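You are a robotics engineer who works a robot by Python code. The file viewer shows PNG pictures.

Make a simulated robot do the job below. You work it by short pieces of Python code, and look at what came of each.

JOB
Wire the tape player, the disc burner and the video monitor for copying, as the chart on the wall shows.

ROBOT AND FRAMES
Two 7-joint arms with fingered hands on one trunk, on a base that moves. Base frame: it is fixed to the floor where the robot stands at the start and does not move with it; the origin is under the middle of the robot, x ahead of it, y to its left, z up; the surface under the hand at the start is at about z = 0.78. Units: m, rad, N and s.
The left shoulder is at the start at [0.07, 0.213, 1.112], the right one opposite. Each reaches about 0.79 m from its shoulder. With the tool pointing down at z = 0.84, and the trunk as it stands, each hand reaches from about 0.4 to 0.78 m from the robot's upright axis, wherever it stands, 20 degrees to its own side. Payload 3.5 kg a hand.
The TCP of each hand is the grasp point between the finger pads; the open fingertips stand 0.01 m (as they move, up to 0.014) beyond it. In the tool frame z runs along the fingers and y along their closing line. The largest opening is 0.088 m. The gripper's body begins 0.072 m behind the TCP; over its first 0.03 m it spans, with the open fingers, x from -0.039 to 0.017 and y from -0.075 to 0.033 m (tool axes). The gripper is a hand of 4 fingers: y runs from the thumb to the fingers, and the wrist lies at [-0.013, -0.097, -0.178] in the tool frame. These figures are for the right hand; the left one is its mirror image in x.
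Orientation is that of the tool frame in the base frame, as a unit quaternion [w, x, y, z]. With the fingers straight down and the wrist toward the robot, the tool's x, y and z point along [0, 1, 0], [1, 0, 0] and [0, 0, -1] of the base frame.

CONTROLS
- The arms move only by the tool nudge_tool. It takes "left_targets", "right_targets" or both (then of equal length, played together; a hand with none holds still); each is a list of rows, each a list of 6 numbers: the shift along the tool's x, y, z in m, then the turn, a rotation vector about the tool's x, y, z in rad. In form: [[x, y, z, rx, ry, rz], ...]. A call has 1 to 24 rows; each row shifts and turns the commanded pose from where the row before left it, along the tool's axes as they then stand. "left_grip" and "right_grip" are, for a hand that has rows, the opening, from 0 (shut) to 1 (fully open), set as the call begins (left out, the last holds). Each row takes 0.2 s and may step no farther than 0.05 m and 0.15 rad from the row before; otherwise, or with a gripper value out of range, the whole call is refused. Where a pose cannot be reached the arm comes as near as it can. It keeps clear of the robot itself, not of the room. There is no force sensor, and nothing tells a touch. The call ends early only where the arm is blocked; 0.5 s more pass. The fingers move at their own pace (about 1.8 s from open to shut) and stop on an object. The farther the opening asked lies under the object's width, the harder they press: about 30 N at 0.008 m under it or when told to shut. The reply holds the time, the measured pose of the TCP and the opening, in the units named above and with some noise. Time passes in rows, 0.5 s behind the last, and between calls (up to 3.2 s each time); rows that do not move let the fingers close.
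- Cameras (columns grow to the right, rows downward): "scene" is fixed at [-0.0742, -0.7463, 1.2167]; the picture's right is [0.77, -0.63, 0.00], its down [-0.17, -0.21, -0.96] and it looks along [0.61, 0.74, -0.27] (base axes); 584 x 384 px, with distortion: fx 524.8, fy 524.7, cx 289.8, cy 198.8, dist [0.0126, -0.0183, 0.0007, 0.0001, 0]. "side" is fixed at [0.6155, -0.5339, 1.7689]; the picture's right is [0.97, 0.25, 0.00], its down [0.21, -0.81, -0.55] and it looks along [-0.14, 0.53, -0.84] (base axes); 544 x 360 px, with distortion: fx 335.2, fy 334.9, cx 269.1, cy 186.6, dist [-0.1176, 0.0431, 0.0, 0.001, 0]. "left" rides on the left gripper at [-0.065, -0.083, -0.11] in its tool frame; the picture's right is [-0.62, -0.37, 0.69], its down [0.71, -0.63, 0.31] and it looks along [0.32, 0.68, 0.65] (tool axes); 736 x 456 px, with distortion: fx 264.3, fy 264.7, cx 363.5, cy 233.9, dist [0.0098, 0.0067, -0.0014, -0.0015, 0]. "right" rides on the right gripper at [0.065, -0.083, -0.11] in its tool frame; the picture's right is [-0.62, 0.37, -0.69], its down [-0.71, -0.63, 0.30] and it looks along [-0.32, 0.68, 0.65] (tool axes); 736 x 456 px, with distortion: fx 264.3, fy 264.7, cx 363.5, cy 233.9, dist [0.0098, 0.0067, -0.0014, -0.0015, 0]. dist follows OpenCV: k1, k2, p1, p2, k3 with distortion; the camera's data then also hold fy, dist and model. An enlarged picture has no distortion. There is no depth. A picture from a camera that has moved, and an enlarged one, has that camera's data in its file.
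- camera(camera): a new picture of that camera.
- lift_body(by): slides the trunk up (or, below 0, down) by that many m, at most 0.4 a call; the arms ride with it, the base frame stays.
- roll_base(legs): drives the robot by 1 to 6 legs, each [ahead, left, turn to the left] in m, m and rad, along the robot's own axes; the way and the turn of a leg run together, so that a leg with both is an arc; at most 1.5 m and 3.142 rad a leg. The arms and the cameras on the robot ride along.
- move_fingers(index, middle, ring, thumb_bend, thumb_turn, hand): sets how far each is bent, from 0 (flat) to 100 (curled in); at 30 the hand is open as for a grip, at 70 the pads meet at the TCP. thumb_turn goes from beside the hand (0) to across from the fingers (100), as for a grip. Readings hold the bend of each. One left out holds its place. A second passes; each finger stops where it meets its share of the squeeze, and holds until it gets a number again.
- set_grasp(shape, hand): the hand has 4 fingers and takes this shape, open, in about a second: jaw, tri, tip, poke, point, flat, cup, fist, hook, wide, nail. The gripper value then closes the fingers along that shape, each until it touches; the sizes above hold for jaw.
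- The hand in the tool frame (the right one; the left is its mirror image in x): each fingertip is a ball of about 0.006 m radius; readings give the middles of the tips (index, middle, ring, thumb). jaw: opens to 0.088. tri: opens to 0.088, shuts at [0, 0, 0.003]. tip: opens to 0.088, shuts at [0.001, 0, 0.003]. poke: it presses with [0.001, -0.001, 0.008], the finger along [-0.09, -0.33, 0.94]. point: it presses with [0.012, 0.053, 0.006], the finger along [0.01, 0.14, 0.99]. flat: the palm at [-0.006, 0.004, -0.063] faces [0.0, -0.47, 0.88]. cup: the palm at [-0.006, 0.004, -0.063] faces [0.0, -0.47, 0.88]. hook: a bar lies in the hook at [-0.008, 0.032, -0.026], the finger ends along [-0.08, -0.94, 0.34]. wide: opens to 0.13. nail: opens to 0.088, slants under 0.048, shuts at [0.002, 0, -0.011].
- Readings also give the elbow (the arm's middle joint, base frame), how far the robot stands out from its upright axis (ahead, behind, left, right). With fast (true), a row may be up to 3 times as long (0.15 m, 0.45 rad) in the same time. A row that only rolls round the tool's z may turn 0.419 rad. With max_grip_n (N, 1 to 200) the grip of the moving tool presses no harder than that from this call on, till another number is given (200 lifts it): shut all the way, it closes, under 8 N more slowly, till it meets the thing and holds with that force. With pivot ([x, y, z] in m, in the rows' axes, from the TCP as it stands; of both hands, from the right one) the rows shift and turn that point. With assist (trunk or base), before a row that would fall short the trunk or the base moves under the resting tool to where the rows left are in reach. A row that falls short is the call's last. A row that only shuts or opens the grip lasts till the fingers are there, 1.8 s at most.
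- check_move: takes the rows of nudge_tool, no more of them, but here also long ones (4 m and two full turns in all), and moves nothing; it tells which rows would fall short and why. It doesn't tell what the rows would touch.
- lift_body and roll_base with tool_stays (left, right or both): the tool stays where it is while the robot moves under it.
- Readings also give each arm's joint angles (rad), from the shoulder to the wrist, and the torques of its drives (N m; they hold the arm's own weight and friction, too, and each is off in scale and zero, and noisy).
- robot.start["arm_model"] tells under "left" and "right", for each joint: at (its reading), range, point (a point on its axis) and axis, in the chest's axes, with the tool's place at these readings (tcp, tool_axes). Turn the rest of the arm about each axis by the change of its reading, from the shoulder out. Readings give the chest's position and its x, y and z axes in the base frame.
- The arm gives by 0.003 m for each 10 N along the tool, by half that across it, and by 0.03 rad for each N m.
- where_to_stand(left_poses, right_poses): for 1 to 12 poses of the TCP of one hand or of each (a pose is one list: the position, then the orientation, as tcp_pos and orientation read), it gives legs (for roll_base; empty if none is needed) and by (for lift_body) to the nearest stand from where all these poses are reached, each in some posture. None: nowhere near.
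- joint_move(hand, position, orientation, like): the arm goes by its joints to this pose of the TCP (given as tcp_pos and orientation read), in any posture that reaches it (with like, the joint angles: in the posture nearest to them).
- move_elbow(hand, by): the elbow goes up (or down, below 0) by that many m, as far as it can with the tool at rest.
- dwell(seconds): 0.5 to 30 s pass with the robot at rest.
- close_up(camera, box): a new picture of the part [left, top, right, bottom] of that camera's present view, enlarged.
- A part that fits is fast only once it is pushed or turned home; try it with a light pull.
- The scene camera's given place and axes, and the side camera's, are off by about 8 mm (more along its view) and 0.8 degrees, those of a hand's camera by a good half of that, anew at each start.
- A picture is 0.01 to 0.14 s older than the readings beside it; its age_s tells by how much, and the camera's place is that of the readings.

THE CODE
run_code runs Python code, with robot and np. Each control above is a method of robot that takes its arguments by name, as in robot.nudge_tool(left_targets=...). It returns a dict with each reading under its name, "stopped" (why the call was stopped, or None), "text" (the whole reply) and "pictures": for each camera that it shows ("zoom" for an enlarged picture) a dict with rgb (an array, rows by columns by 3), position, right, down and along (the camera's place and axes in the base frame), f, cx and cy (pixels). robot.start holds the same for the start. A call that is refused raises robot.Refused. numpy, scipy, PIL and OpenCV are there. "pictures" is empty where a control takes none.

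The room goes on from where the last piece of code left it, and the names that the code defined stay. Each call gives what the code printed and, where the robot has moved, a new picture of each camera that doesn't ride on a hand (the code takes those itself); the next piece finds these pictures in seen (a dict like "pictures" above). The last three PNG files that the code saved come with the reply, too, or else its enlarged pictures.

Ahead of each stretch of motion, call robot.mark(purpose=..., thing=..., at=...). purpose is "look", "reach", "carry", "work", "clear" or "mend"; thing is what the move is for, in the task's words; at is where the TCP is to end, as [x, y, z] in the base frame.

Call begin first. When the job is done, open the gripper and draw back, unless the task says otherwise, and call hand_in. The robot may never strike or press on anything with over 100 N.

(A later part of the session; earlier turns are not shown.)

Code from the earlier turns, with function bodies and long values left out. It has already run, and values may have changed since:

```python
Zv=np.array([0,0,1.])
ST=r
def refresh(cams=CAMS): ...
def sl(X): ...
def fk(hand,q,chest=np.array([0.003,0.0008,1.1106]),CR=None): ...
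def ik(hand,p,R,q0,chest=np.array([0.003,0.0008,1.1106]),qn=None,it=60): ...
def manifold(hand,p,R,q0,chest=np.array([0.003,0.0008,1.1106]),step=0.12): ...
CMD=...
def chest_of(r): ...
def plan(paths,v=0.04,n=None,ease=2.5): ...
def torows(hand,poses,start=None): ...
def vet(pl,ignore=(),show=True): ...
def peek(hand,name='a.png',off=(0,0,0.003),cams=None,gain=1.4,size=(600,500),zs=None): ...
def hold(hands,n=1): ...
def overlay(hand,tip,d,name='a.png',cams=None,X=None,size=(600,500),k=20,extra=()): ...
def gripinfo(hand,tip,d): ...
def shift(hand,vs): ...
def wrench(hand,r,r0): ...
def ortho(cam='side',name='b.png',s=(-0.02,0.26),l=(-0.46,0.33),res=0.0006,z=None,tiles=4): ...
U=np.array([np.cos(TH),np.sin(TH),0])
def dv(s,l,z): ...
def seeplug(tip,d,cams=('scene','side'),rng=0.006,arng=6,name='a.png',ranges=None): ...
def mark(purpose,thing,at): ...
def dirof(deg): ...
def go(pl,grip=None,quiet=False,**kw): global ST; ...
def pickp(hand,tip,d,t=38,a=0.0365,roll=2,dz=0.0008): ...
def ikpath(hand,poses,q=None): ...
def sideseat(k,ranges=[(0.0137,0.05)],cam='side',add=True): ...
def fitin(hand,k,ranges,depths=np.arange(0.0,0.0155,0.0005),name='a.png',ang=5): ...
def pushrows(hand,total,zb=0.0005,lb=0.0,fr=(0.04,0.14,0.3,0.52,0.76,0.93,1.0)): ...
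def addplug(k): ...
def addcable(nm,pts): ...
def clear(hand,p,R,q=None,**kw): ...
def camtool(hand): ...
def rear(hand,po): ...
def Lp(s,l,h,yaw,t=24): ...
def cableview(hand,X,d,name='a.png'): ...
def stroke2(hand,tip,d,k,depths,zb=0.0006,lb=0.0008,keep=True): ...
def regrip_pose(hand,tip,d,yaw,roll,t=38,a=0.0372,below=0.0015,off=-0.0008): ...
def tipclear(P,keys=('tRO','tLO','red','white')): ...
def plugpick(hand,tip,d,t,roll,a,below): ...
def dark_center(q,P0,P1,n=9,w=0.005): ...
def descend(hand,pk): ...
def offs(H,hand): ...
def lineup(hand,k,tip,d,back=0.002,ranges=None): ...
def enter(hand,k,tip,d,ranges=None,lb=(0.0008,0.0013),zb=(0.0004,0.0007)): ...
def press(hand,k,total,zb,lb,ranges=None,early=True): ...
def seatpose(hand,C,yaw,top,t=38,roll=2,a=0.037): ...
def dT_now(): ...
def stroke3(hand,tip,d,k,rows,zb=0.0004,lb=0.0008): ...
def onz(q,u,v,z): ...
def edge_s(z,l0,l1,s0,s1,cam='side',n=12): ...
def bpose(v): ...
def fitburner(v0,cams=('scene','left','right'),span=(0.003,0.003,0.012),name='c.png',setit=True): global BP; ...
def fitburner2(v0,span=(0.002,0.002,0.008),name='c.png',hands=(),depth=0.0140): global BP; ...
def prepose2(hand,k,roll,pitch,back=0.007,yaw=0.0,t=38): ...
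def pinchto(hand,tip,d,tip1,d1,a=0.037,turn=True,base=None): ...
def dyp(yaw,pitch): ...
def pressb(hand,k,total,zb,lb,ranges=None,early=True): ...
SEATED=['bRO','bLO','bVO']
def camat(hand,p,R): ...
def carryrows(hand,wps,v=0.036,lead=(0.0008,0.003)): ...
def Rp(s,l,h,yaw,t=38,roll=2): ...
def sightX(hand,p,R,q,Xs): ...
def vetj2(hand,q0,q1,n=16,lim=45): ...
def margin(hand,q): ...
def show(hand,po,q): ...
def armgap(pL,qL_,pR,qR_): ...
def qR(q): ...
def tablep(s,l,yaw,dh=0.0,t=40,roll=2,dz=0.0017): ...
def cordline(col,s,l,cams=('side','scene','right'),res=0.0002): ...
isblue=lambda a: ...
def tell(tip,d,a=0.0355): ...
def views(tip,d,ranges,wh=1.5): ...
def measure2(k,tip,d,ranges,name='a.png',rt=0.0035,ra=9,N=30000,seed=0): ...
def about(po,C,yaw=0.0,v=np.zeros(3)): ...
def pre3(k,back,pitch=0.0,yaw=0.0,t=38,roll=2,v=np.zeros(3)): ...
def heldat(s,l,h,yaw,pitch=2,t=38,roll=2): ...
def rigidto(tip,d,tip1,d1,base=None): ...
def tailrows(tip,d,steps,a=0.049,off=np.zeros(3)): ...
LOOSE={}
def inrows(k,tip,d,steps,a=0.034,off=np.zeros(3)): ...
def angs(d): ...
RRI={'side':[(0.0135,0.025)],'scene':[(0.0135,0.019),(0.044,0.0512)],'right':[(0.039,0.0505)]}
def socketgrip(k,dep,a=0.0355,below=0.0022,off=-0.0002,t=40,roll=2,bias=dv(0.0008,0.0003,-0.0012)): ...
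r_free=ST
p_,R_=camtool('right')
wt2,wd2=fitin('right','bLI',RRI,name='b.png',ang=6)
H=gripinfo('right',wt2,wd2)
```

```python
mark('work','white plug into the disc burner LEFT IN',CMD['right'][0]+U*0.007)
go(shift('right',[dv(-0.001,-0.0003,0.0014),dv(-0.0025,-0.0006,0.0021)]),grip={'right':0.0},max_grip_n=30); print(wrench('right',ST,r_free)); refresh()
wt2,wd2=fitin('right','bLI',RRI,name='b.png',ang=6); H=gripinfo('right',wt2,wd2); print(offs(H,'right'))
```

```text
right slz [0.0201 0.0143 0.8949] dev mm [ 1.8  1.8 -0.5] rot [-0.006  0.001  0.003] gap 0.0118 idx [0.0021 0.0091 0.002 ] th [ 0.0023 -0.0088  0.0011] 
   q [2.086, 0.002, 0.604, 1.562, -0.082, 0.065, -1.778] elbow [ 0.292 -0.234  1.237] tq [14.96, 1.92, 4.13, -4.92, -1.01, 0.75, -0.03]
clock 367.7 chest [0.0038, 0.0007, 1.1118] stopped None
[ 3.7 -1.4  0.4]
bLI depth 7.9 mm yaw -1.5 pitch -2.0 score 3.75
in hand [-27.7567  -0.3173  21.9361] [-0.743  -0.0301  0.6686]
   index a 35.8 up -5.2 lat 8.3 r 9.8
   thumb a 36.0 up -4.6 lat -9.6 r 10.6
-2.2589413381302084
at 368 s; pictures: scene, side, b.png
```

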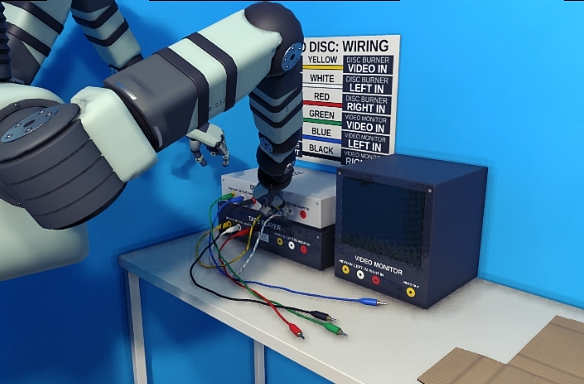

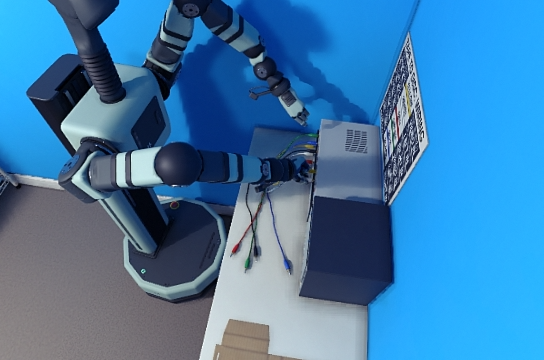

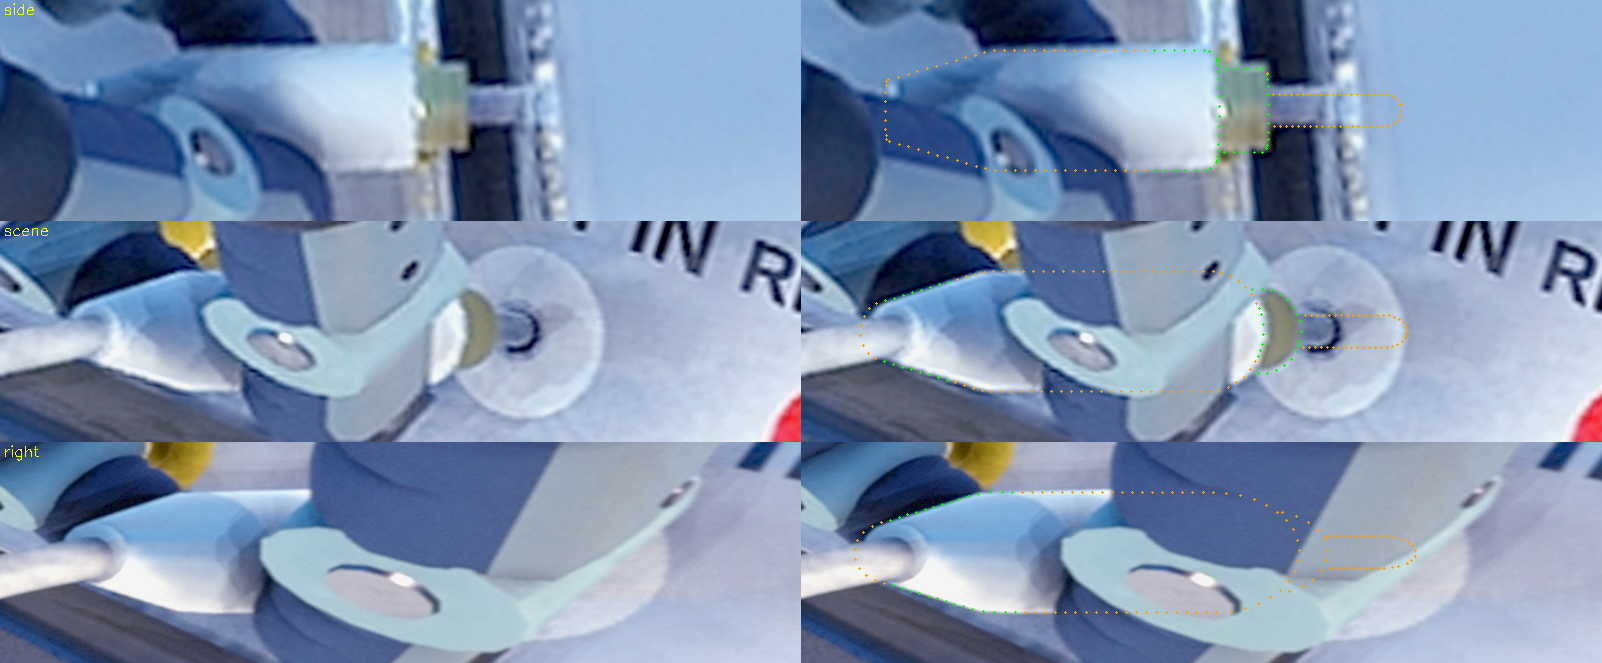

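```python
go(shift('right',[dv(0.0015,-0.0002,0.0003),dv(0.0028,-0.0003,0.0023)]),grip={'right':0.0},max_grip_n=3.2); print(wrench('right',ST,r_free)); refresh()
wt2,wd2=fitin('right','bLI',RRI,name='b.png',ang=6); H=gripinfo('right',wt2,wd2); print(offs(H,'right'))
```

```text
right slz [0.021  0.0123 0.8976] dev mm [-0.1  0.2 -0.1] rot [-0.007 -0.002  0.005] gap 0.0114 idx [-0.0002  0.011   0.0024] th [ 0.0009 -0.0105  0.0015] 
   q [2.096, 0.005, 0.604, 1.574, -0.082, 0.072, -1.777] elbow [ 0.294 -0.231  1.239] tq [16.02, 2.15, 3.87, -4.16, -1.08, 0.67, -0.09]
clock 368.6 chest [0.0043, 0.001, 1.1118] stopped None
[ 1.1  0.4 -2.2]
bLI depth 8.0 mm yaw 0.0 pitch -4.0 score 3.60
in hand [-27.5173   0.5347  24.7148] [-0.7204 -0.0019  0.6936]
   index a 35.2 up -2.9 lat 10.4 r 10.8
   thumb a 36.6 up -3.0 lat -11.1 r 11.5
-1.2826043107980571
at 369 s; pictures: scene, side, b.png
```

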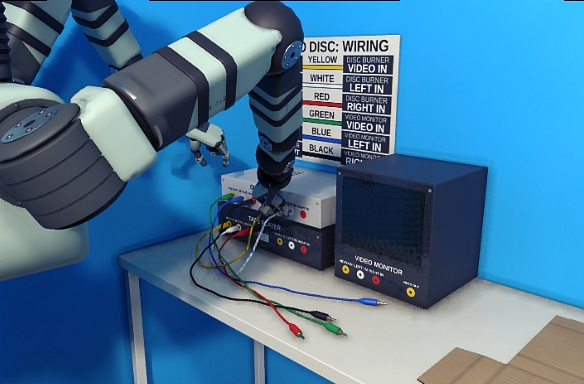

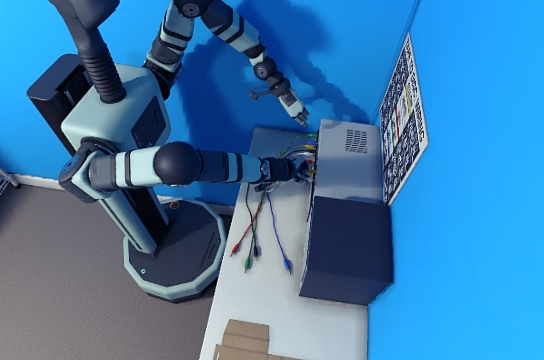

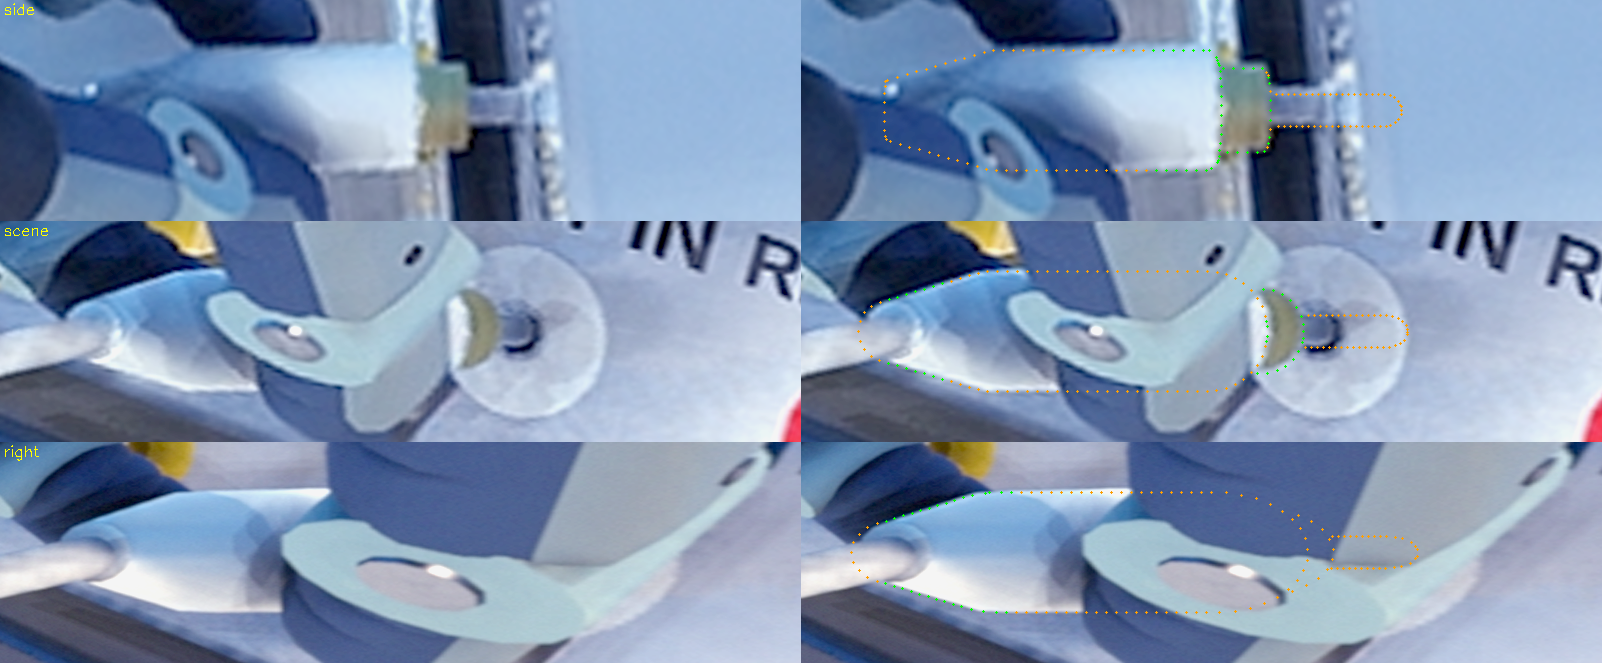

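```python
go(shift('right',[dv(-0.0005,-0.0003,-0.0012),dv(-0.0025,-0.0009,-0.0023),dv(-0.0045,-0.0011,-0.0024)]),grip={'right':0.0},max_grip_n=30); print(wrench('right',ST,r_free)); refresh()
wt2,wd2=fitin('right','bLI',RRI,name='b.png',ang=6); H=gripinfo('right',wt2,wd2); print(offs(H,'right'))
```

```text
right slz [0.0194 0.0117 0.8946] dev mm [ 2.9  0.6 -0.7] rot [-0.004  0.003  0.008] gap 0.0097 idx [0.0012 0.0088 0.0028] th [ 0.0007 -0.0072  0.0027] 
   q [2.087, 0.003, 0.599, 1.56, -0.089, 0.059, -1.78] elbow [ 0.294 -0.229  1.237] tq [15.54, 2.66, 3.61, -5.85, -0.84, 1.15, -0.12]
clock 369.8 chest [0.0012, 0.001, 1.1114] stopped None
[ 5.8 -0.9  0.2]
bLI depth 8.1 mm yaw 0.2 pitch -3.5 score 3.67
in hand [-27.7302   0.9267  22.5039] [-0.7288 -0.0011  0.6847]
   index a 34.6 up -5.4 lat 7.8 r 9.5
   thumb a 34.3 up -5.0 lat -8.2 r 9.6
-2.5867987879585086
at 370 s; pictures: scene, side, b.png
```

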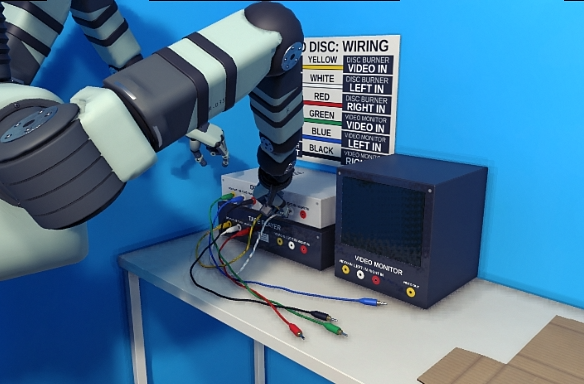

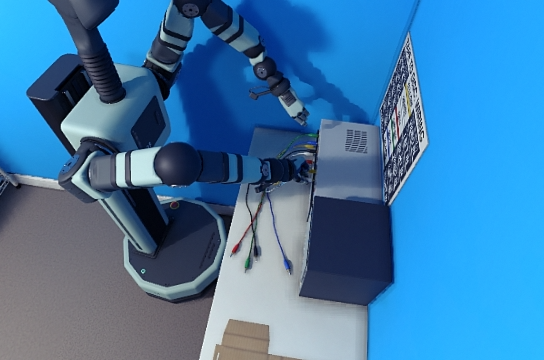

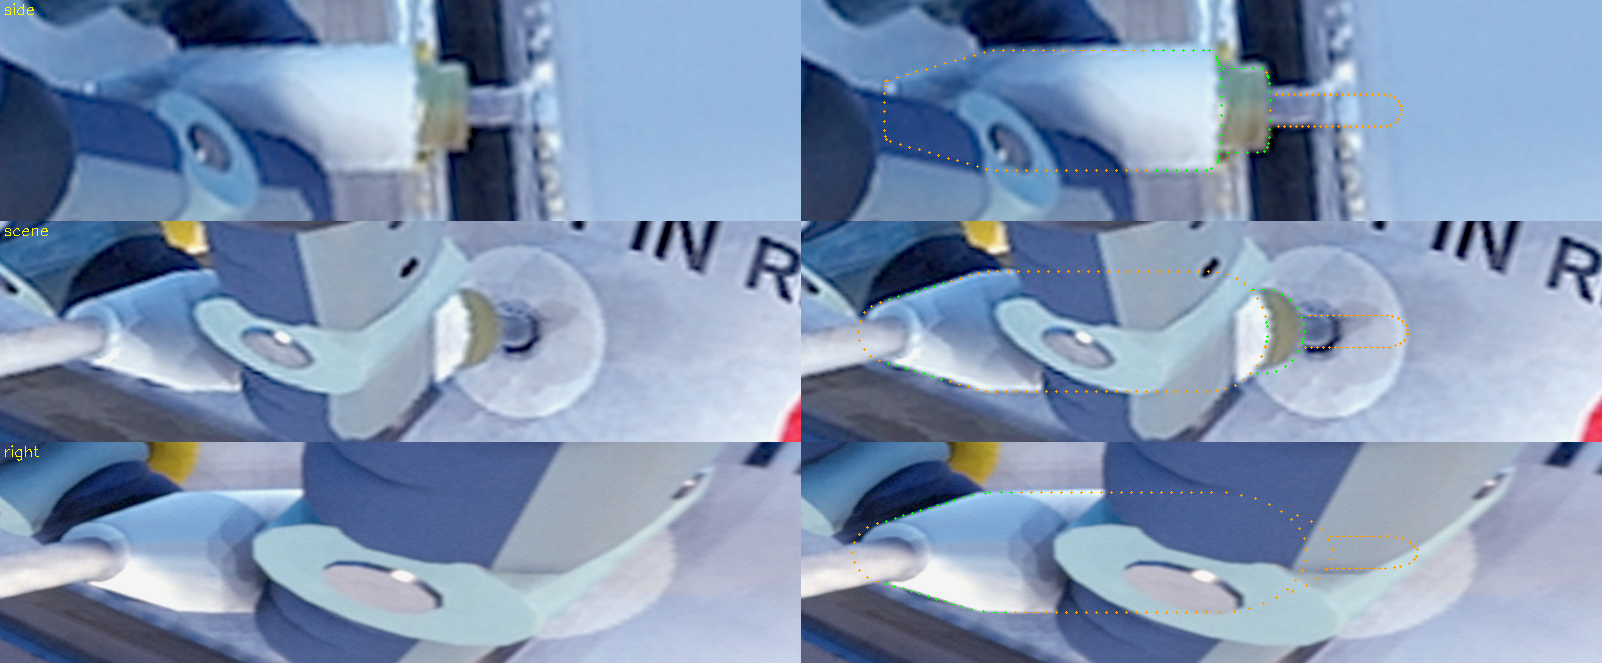

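```python
wt2,wd2=pressb('right','bLI',0.0045,-0.0017,-0.0008,RRI)
```

```text
right slz [0.0172 0.0121 0.8933] dev mm [ 5.1  1.9 -0.3] rot [-0.004  0.004  0.008] gap 0.0081 idx [0.0012 0.0088 0.0028] th [ 0.0014 -0.007   0.0014] 
   q [2.061, 0.014, 0.618, 1.538, -0.072, 0.045, -1.801] elbow [ 0.288 -0.234  1.232] tq [16.48, 3.01, 3.3, -8.48, -0.51, 2.06, -0.21]
clock 370.9 chest [0.0016, -0.0001, 1.1122] stopped None
force [12.3 -1.5  1.5]
burner ds -6.68 dl -1.23 mm turn 0.19 deg
bLI depth 9.1 mm yaw -0.5 pitch -0.8 score 3.78
in hand [-28.3656   0.7074  19.486 ] [-0.7623 -0.0194  0.647 ]
   index a 33.5 up -6.4 lat 7.4 r 9.8
   thumb a 34.2 up -5.5 lat -8.4 r 10.0
offset -3.5
at 371 s; pictures: scene, side, c.png, a.png
```

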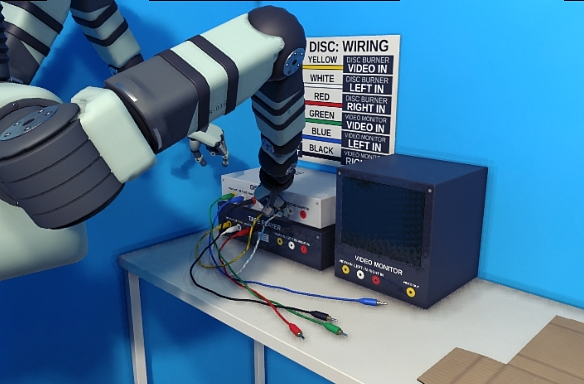

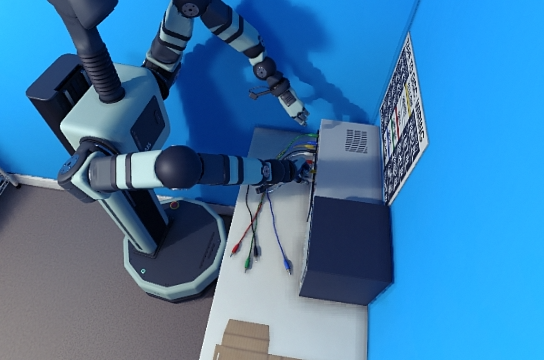

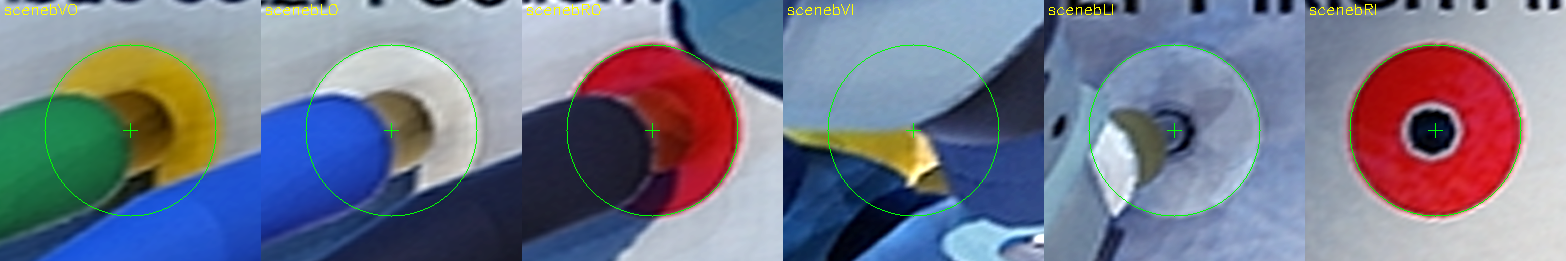

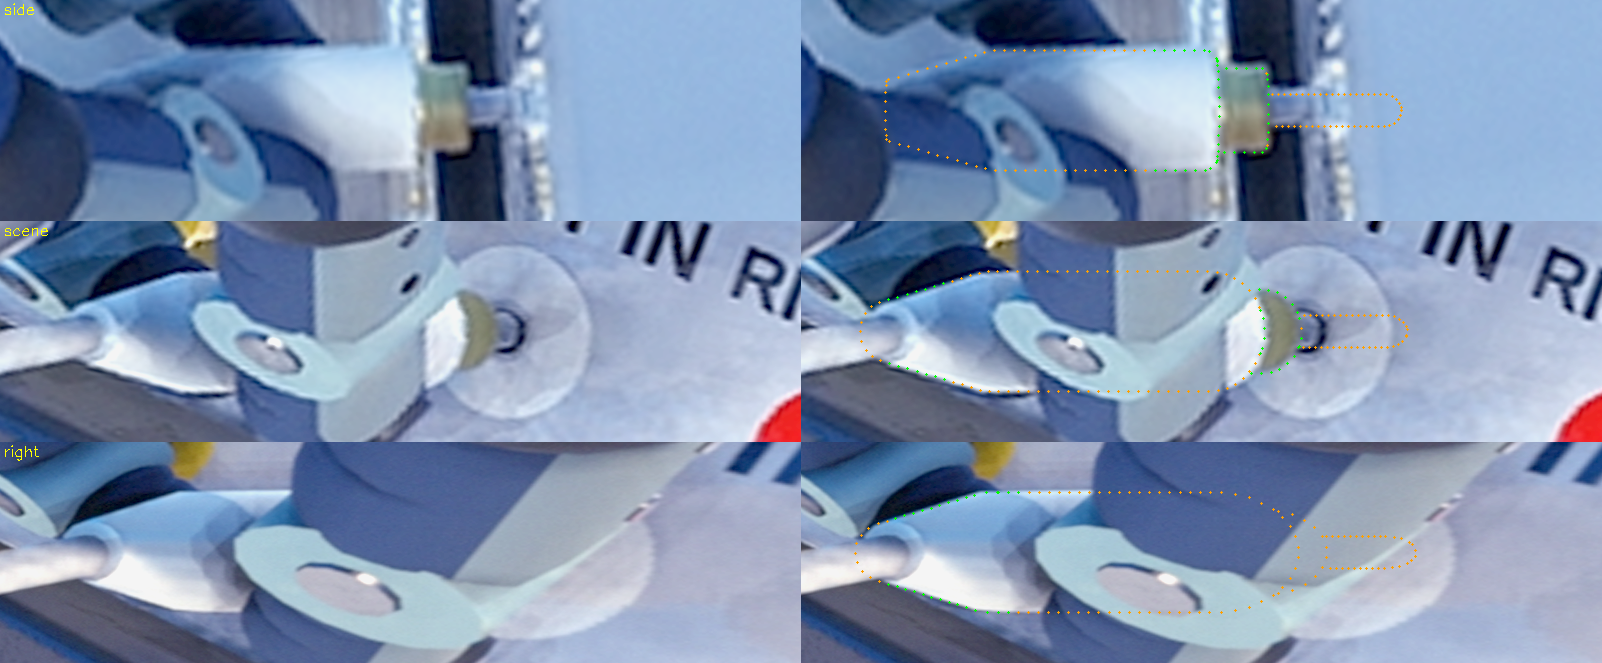

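```python
wt2,wd2=pressb('right','bLI',0.0053,0.0004,-0.0003,RRI)
peek('right','c.png',off=(-0.008,0,0),cams=('scene','side','right'),size=(600,520))
```

```text
right slz [0.0128 0.0115 0.8918] dev mm [ 6.   1.6 -2.2] rot [-0.005  0.007  0.01 ] gap 0.0082 idx [0.0012 0.0088 0.0028] th [ 0.0014 -0.007   0.0014] 
   q [2.053, 0.009, 0.616, 1.51, -0.075, 0.026, -1.803] elbow [ 0.282 -0.233  1.228] tq [17.55, 3.37, 3.04, -7.85, -0.59, 2.23, -0.24]
clock 371.9 chest [0.0011, 0.0002, 1.1122] stopped None
force [11.3 -0.4 -0.3]
burner ds -6.56 dl -1.23 mm turn 0.13 deg
bLI depth 14.2 mm yaw -1.2 pitch 0.0 score 4.42
in hand [-28.5881   0.417   18.3792] [-0.7705 -0.0341  0.6365]
   index a 33.2 up -7.0 lat 7.3 r 10.1
   thumb a 33.7 up -6.0 lat -8.6 r 10.5
offset -4.0
at 372 s; pictures: scene, side, a.png, c.png
```

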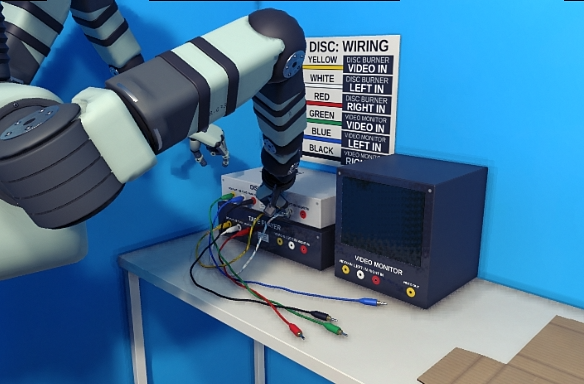

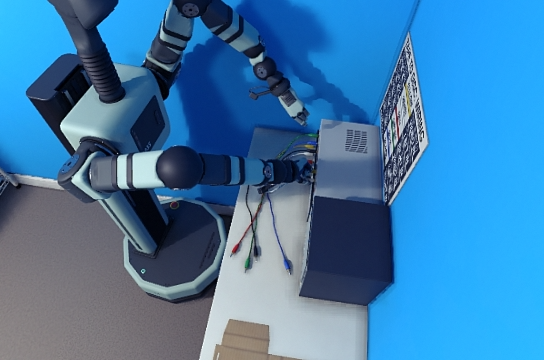

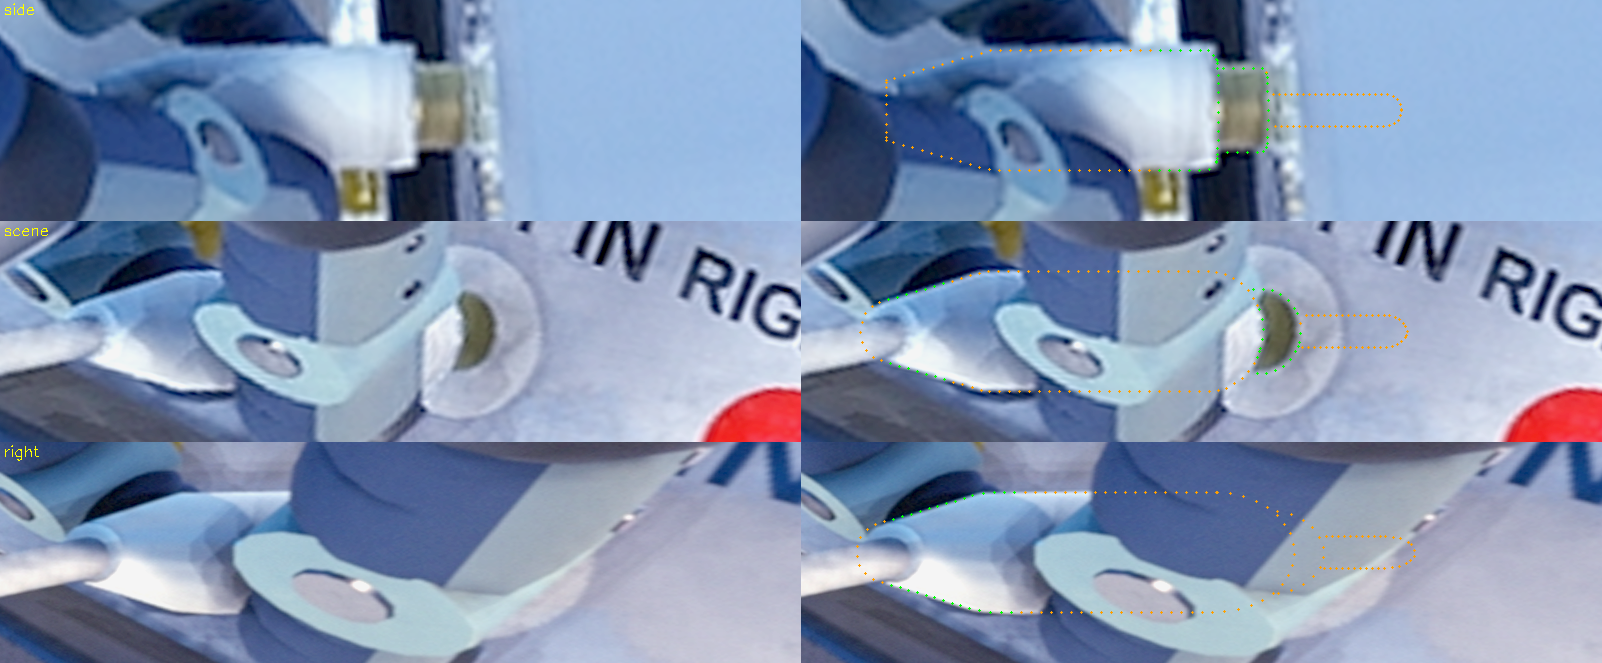

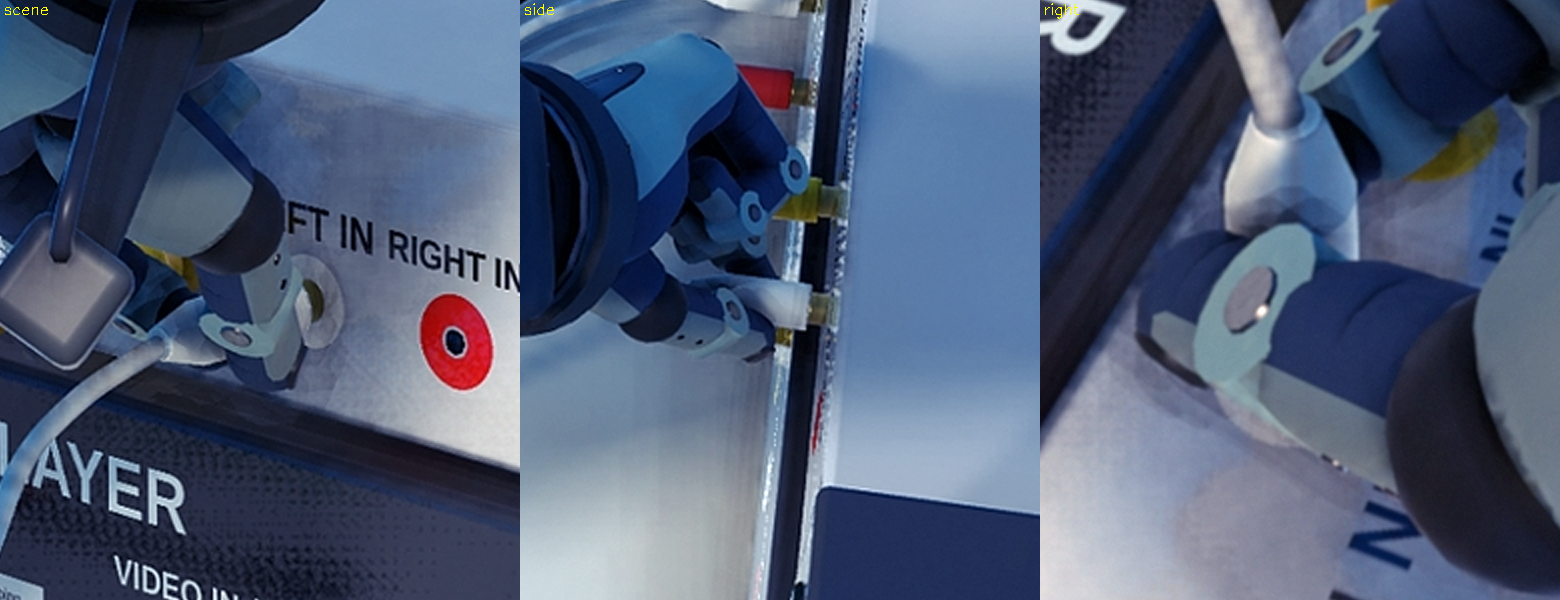

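```python
sideseat('bLI',ranges=[(0.0137,0.026)])
go(pushrows('right',-0.0098,-0.0008,0.0013,fr=(.45,.85,1))); print(wrench('right',ST,r_free)); refresh()
wt2,wd2=fitin('right','bLI',RRI,name='b.png'); H=gripinfo('right',wt2,wd2)
SEATED.append('bLI'); addplug('bLI'); addplug('bVI')
ortho('side','c.png',s=(-0.03,0.25),l=(-0.34,0.24),res=0.0005)
for nm in ('black','green','red','blue'):
    print(nm,end=' '); LOOSE[nm]=seeplug(*LOOSE[nm],cams=('side','scene'),rng=0.007,arng=8,name='a.png' if nm=='red' else None)
```

```text
bLI side axial 0.40 lateral -0.45 mm, angle -0.0, score 4.41
right slz [0.0145 0.0112 0.8922] dev mm [-2.1 -0.  -1. ] rot [-0.004 -0.004 -0.002] gap 0.0082 idx [0.002  0.0096 0.0035] th [-0.0008 -0.0081  0.0017] 
   q [2.066, 0.012, 0.616, 1.548, -0.072, 0.065, -1.799] elbow [ 0.288 -0.236  1.232] tq [14.6, 0.53, 4.49, -2.56, -1.16, -0.11, 0.08]
clock 373.0 chest [0.0046, 0.0015, 1.1127] stopped None
[-2.2 -0.5 -0.5]
bLI depth 14.3 mm yaw 0.5 pitch -1.2 score 4.61
in hand [-30.4507   1.818   20.92  ] [-0.7512  0.0085  0.66  ]
   index a 35.8 up -8.3 lat 8.1 r 11.6
   thumb a 35.0 up -5.1 lat -9.6 r 10.9
black plug tip [ 0.1399 -0.239   0.7868] yaw -78.5 moved [-0.2  1.8  0.5] score 3.84
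green plug tip [ 0.1663 -0.2826  0.7868] yaw -92.4 moved [-0.6 -0.1  0. ] score 4.44
red plug tip [ 0.2216 -0.2394  0.7868] yaw -109.4 moved [ 0.1  3.8 -0.3] score 4.99
blue plug tip [ 0.0305 -0.2651  0.7868] yaw -62.9 moved [-1.  -0.2 -0.3] score 4.18
at 373 s; pictures: scene, side, b.png, c.png, a.png
```

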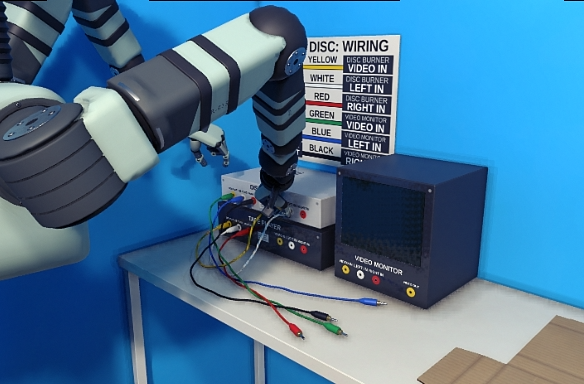

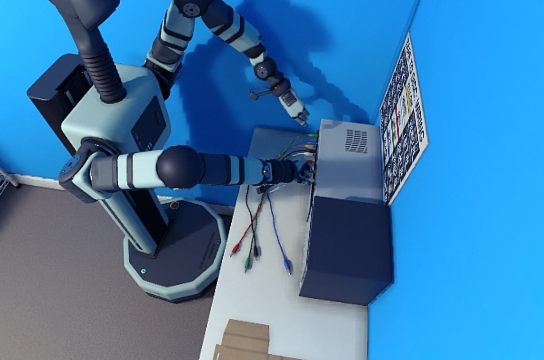

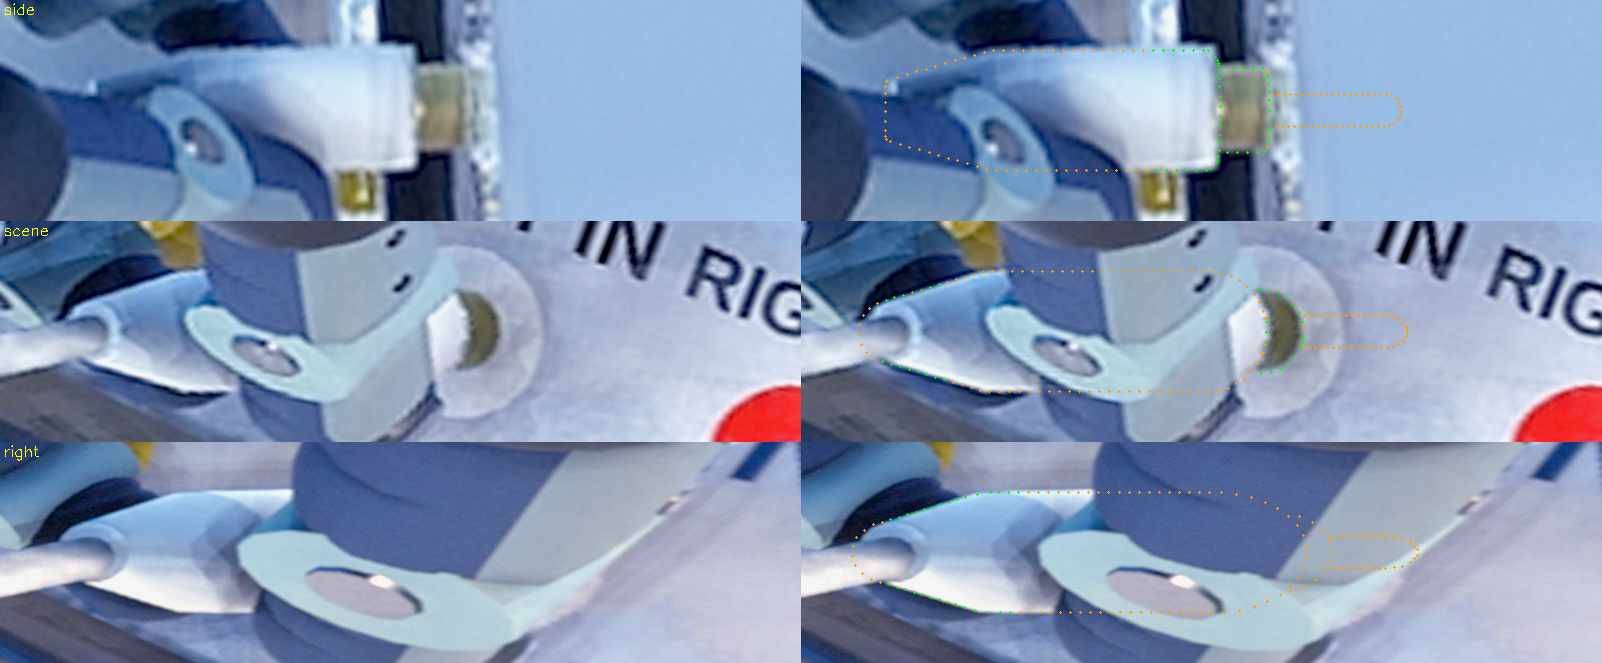

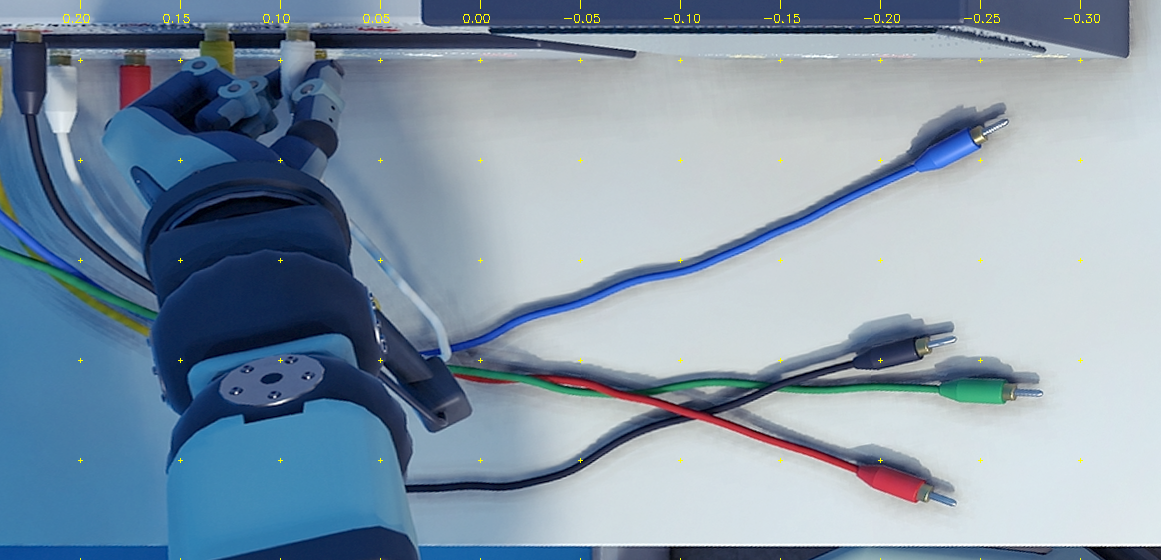

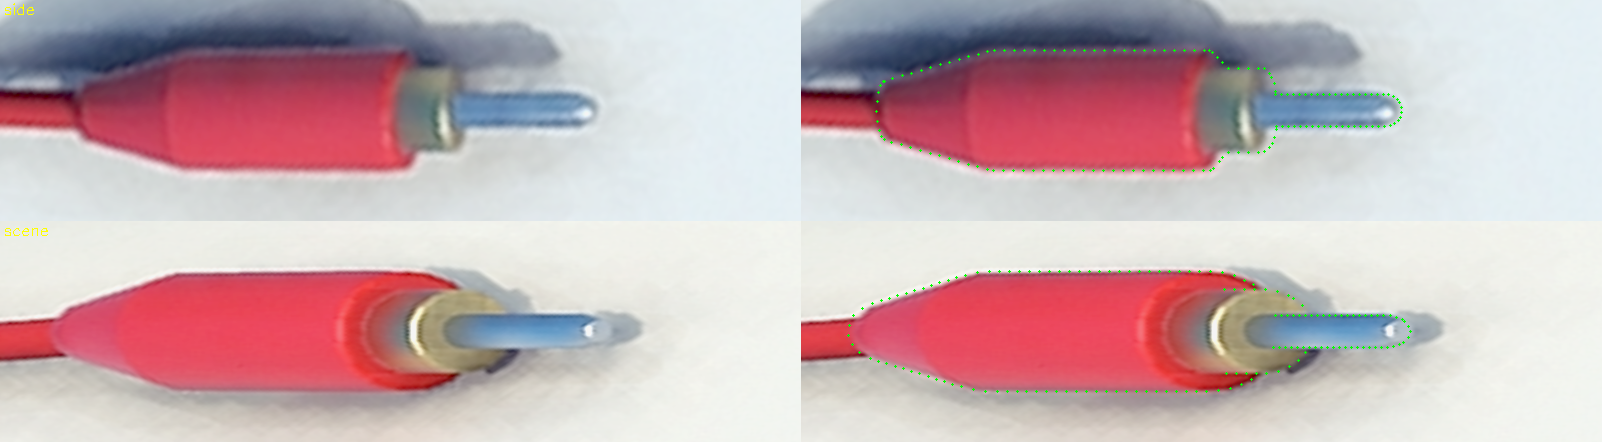

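```python
ch=chest_of(ST); rt,rd=LOOSE['red']; G=rt-rd*0.0345
addcable('white',[(0.032,0.013,0.114),(0.052,0.011,0.108),(0.08,0.0,0.082),(0.11,-0.012,0.05),(0.14,-0.005,0.02)])
c0=tuple(CMD['right'])
for yaw,t,roll in [(-109,40,2),(-102,40,2),(-96,40,2),(-102,36,2),(-102,44,2),(-102,40,-3),(-102,40,7)]:
    d=dirof(yaw); pk=pickp('right',G+d*0.0345,d,t=t,a=0.0345,roll=roll,dz=0.0014); hov=(pk[0]+Zv*0.02,pk[1])
    pl=plan({'right':[(c0[0]+dv(0.006,-0.002,0.028),c0[1]),Rp(0.08,-0.05,0.135,-25,38),Rp(0.17,-0.16,0.085,-75,40),(pk[0]+Zv*0.036+dv(0,0.004,0),pk[1]),hov,pk]},v=0.044,ease=2.0)
    qe=ikpath('right',pl['right']); print(yaw,t,roll,margin('right',qe)); show('right',pk,qe)
    qm=manifold('right',*pk,qe,ch,step=0.1); print('    best',max((margin('right',q).min(),q.round(2).tolist(),sl(fk('right',q,ch)[2][3]).round(2).tolist()) for q in qm))
```

```text
-109 40 2 [1.03 0.01 2.   0.63 0.19 1.98 2.5 ]
  q [ 1.94 -0.39  0.57  1.89  1.28  0.03  0.51] marg 0.01 elbow [ 0.287 -0.12   1.186] {'table': (1, 0)}
    best (np.float64(0.06), [1.87, -0.31, 0.65, 1.87, 1.41, 0.09, 0.47], [0.28, -0.14, 1.17])
-102 40 2 [1.02 0.   2.   0.55 0.2  1.87 2.51]
  q [ 1.95 -0.4   0.56  1.96  1.26  0.14  0.5 ] marg 0.0 elbow [ 0.288 -0.119  1.189] {'table': (1, 0)}
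    best (np.float64(0.07), [1.89, -0.31, 0.64, 1.95, 1.39, 0.19, 0.46], [0.28, -0.14, 1.18])
-96 40 2 [1.01 0.   2.01 0.49 0.21 1.77 2.52]
  q [ 1.96 -0.4   0.55  2.03  1.25  0.24  0.49] marg 0.0 elbow [ 0.289 -0.118  1.191] {'table': (1, 0)}
    best (np.float64(0.08), [1.89, -0.31, 0.63, 2.01, 1.38, 0.29, 0.46], [0.28, -0.14, 1.18])
-102 36 2 [0.99 0.06 1.99 0.5  0.23 1.81 2.48]
  q [ 1.97 -0.34  0.58  2.01  1.23  0.19  0.52] marg 0.06 elbow [ 0.285 -0.133  1.198] {'table': (1, 0)}
    best (np.float64(0.1), [1.94, -0.3, 0.62, 2.0, 1.3, 0.22, 0.51], [0.28, -0.15, 1.19])
-102 44 2 [1.08 0.01 1.97 0.61 0.08 1.88 2.56]
  q [ 1.88 -0.39  0.6   1.9   1.38  0.13  0.44] marg 0.01 elbow [ 0.283 -0.12   1.172] {'table': (1, 0)}
    best (np.float64(0.02), [1.85, -0.35, 0.64, 1.89, 1.45, 0.16, 0.43], [0.28, -0.13, 1.17])
-102 40 -3 [1.09 0.01 1.97 0.55 0.06 1.8  2.4 ]
  q [ 1.88 -0.39  0.59  1.97  1.41  0.21  0.6 ] marg 0.01 elbow [ 0.283 -0.12   1.171] {'table': (1, 1)}
    best (np.float64(0.01), [1.88, -0.39, 0.59, 1.97, 1.41, 0.21, 0.6], [0.28, -0.12, 1.17])
-102 40 7 [1.   0.06 1.99 0.57 0.25 1.91 2.63]
  q [ 1.97 -0.34  0.58  1.94  1.22  0.1   0.37] marg 0.06 elbow [ 0.285 -0.134  1.197] {'table': (0, 0)}
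    best (np.float64(0.12), [1.91, -0.26, 0.66, 1.92, 1.35, 0.16, 0.34], [0.28, -0.16, 1.18])
at 373 s; pictures: none, as the robot has not moved
```

```python
q0=np.array([1.93,-0.22,0.63,1.88,1.27,0.42,0.1])
for dzb in (0,0.06,-0.06):
  chb=ch+Zv*dzb
  for yaw,t,roll in [(-109,36,4),(-100,36,4),(-92,36,4),(-92,40,2),(-86,40,2),(-86,37,3),(-100,32,6)]:
    d=dirof(yaw); pk=pickp('right',G+d*0.0345,d,t=t,a=0.0345,roll=roll,dz=0.0014)
    qe,e=ik('right',*pk,q0,chb); qm=manifold('right',*pk,qe,chb,step=0.07); b=max((margin('right',q).min(),q.round(2).tolist()) for q in qm)
    print(dzb,yaw,t,roll,'best',b)
print(robot.check_move(right_targets=torows('right',pl['right'])[:24])['text'])
```

```text
0 -109 36 4 best (np.float64(0.13), [1.94, -0.28, 0.63, 1.92, 1.3, 0.1, 0.48])
0 -100 36 4 best (np.float64(0.14), [1.94, -0.26, 0.63, 2.01, 1.29, 0.24, 0.44])
0 -92 36 4 best (np.float64(0.16), [1.94, -0.23, 0.64, 2.08, 1.3, 0.37, 0.39])
0 -92 40 2 best (np.float64(0.09), [1.9, -0.31, 0.62, 2.05, 1.38, 0.35, 0.45])
0 -86 40 2 best (np.float64(0.09), [1.91, -0.31, 0.6, 2.11, 1.36, 0.45, 0.43])
0 -86 37 3 best (np.float64(0.14), [1.93, -0.26, 0.61, 2.14, 1.31, 0.47, 0.39])
0 -100 32 6 best (np.float64(0.22), [1.97, -0.19, 0.65, 2.04, 1.23, 0.26, 0.4])
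0.06 -109 36 4 best (np.float64(0.12), [1.71, -0.28, 0.58, 1.75, 1.33, 0.21, 0.45])
0.06 -100 36 4 best (np.float64(0.12), [1.73, -0.28, 0.56, 1.85, 1.3, 0.34, 0.43])
0.06 -92 36 4 best (np.float64(0.15), [1.72, -0.25, 0.56, 1.92, 1.31, 0.48, 0.38])
0.06 -92 40 2 best (np.float64(0.08), [1.68, -0.32, 0.54, 1.87, 1.39, 0.45, 0.43])
0.06 -86 40 2 best (np.float64(0.08), [1.69, -0.33, 0.51, 1.93, 1.38, 0.54, 0.42])
0.06 -86 37 3 best (np.float64(0.13), [1.72, -0.27, 0.53, 1.96, 1.32, 0.57, 0.38])
0.06 -100 32 6 best (np.float64(0.19), [1.77, -0.21, 0.58, 1.89, 1.23, 0.37, 0.39])
-0.06 -109 36 4 best (np.float64(0.16), [2.14, -0.24, 0.71, 2.04, 1.28, -0.01, 0.44])
-0.06 -100 36 4 best (np.float64(0.18), [2.16, -0.22, 0.71, 2.13, 1.26, 0.12, 0.4])
-0.06 -92 36 4 best (np.float64(0.2), [2.16, -0.19, 0.72, 2.21, 1.27, 0.25, 0.35])
-0.06 -92 40 2 best (np.float64(0.12), [2.14, -0.28, 0.71, 2.19, 1.31, 0.23, 0.41])
-0.06 -86 40 2 best (np.float64(0.13), [2.14, -0.27, 0.7, 2.25, 1.31, 0.33, 0.39])
-0.06 -86 37 3 best (np.float64(0.19), [2.16, -0.21, 0.7, 2.27, 1.26, 0.35, 0.35])
-0.06 -100 32 6 best (np.float64(0.26), [2.18, -0.14, 0.72, 2.15, 1.2, 0.14, 0.36])
every row is in reach
right fingertips at the last pose, as now bent (base frame): [[0.424, -0.162, 0.785], [0.421, -0.134, 0.832], [0.421, -0.141, 0.846], [0.407, -0.162, 0.79]]
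at 373 s; pictures: scene, side
```

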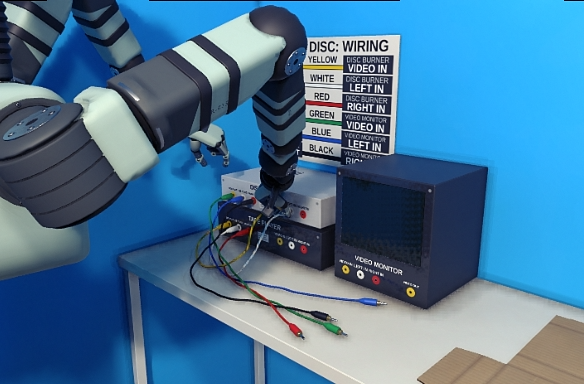

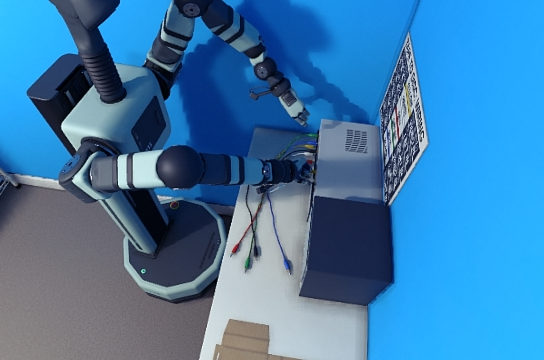

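```python
d=dirof(-104); pk=pickp('right',G+d*0.0345,d,t=35,a=0.0345,roll=3,dz=0.0012); hov=(pk[0]+Zv*0.018,pk[1])
rel_=[(c0[0]+dv(-0.0015,-0.0005,0.0003),c0[1]),(c0[0]+dv(-0.002,-0.0015,0.0008),c0[1])]
CMD['right']=list(rel_[-1]); c1=rel_[-1]
lead=[(c1[0]+dv(0.0005,0,0.004),c1[1]),(c1[0]+dv(0.003,-0.0005,0.014),c1[1])]; CMD['right']=list(lead[-1])
rest=plan({'right':[(c1[0]+dv(0.012,-0.003,0.03),c1[1]),Rp(0.085,-0.055,0.135,-28,37),Rp(0.17,-0.16,0.085,-76,35,3),(pk[0]+Zv*0.034+dv(0,0.004,0),pk[1]),hov]},v=0.045,ease=1.7)['right']
CMD['right']=list(c0); pl={'right':lead+rest}; vet({'right':rel_+lead+rest}); qe=ikpath('right',pl['right']); show('right',hov,qe)
print([[clear('right',*p,None)[k][0] for p in pl['right'][:9]] for k in ('white','bLI','bVI')])
```

```text
right 20 rows; ikerr 0.0001 q [ 2.05 -0.31  0.61  2.04  1.21  0.14  0.5 ] {'tape': (18, 0, 0), 'burner': (10, 9, 0), 'table': (19, 0, 19), 'bVI': (4, 2, 0), 'yellow': (7, 3, 0), 'bLI': (0, 0, 2), 'white': (12, 2, 1)} | ['every row is in reach']
  q [ 2.04 -0.31  0.61  2.04  1.21  0.14  0.5 ] marg 0.09 elbow [ 0.29  -0.142  1.218] {'table': (19, 0)}
[[13, 15, 20, 20, 28, 40, 54, 65, 76], [0, 3, 14, 21, 34, 49, 67, 80, 95], [7, 14, 23, 44, 60, 73, 87, 103, 120]]
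at 373 s; pictures: scene, side
```

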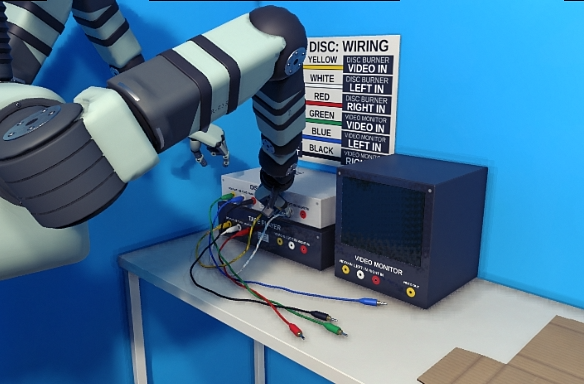

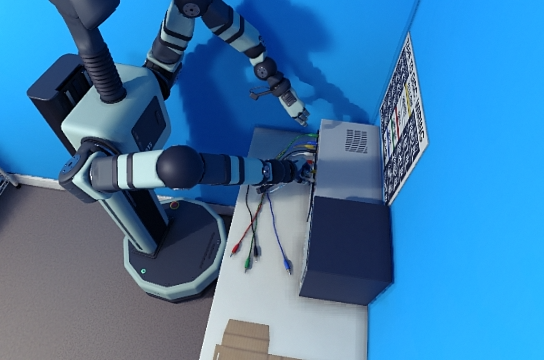

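```python
rel_=[(c0[0]+dv(-0.0015,0.0002,0.0002),c0[1]),(c0[0]+dv(-0.002,0.0005,0.0005),c0[1])]; c1=rel_[-1]
lead=[(c1[0]+dv(0.0005,0,0.004),c1[1]),(c1[0]+dv(0.003,-0.0002,0.014),c1[1])]
mark('clear','white plug in the disc burner LEFT IN',lead[-1][0])
go({'right':rel_+lead},grip={'right':0.21},quiet=True)
pl=plan({'right':[(c1[0]+dv(0.012,-0.003,0.03),c1[1]),Rp(0.085,-0.055,0.135,-28,37),Rp(0.17,-0.16,0.085,-76,35,3),(pk[0]+Zv*0.034+dv(0,0.004,0),pk[1]),hov]},v=0.045,ease=2.0)
mark('reach','red plug (free end)',pk[0])
go(pl); r_free=ST; refresh()
sideseat('bLI'); sideseat('bVI')
rt2,rd2=seeplug(rt,rd,cams=('side','scene'),rng=0.002,arng=2,name='a.png',ranges={'side':[(0,0.034)],'scene':[(0,0.034)]})
overlay('right',rt2,rd2,'b.png'); p_,R_=camtool('right'); print(sl(p_)-sl(CMD['right'][0]))
ortho('side','c.png',s=(-0.03,0.25),l=(-0.34,0.24),res=0.0005)
```

```text
right slz [ 0.2079 -0.2045  0.8083] dev mm [-1.5  0.6  0.9] rot [-0.    -0.002  0.003] gap 0.0207 idx [-0.0004  0.0155  0.0027] th [-0.0003 -0.015   0.0023] 
   q [2.035, -0.281, 0.642, 2.039, 1.257, 0.147, 0.492] elbow [ 0.289 -0.149  1.216] tq [10.86, 2.43, 1.22, -1.07, 0.92, -0.04, 0.0]
clock 378.2 chest [0.0031, 0.001, 1.1111] stopped None
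bLI side axial 0.35 lateral -0.35 mm, angle -0.2, score 5.20
bVI side axial 0.45 lateral -0.40 mm, angle -1.2, score 5.30
plug tip [ 0.2214 -0.2392  0.7868] yaw -109.1 moved [-0.3  0.   0.3] score 4.71
[-0.0013 -0.     -0.0001]
at 378 s; pictures: scene, side, a.png, b.png, c.png
```

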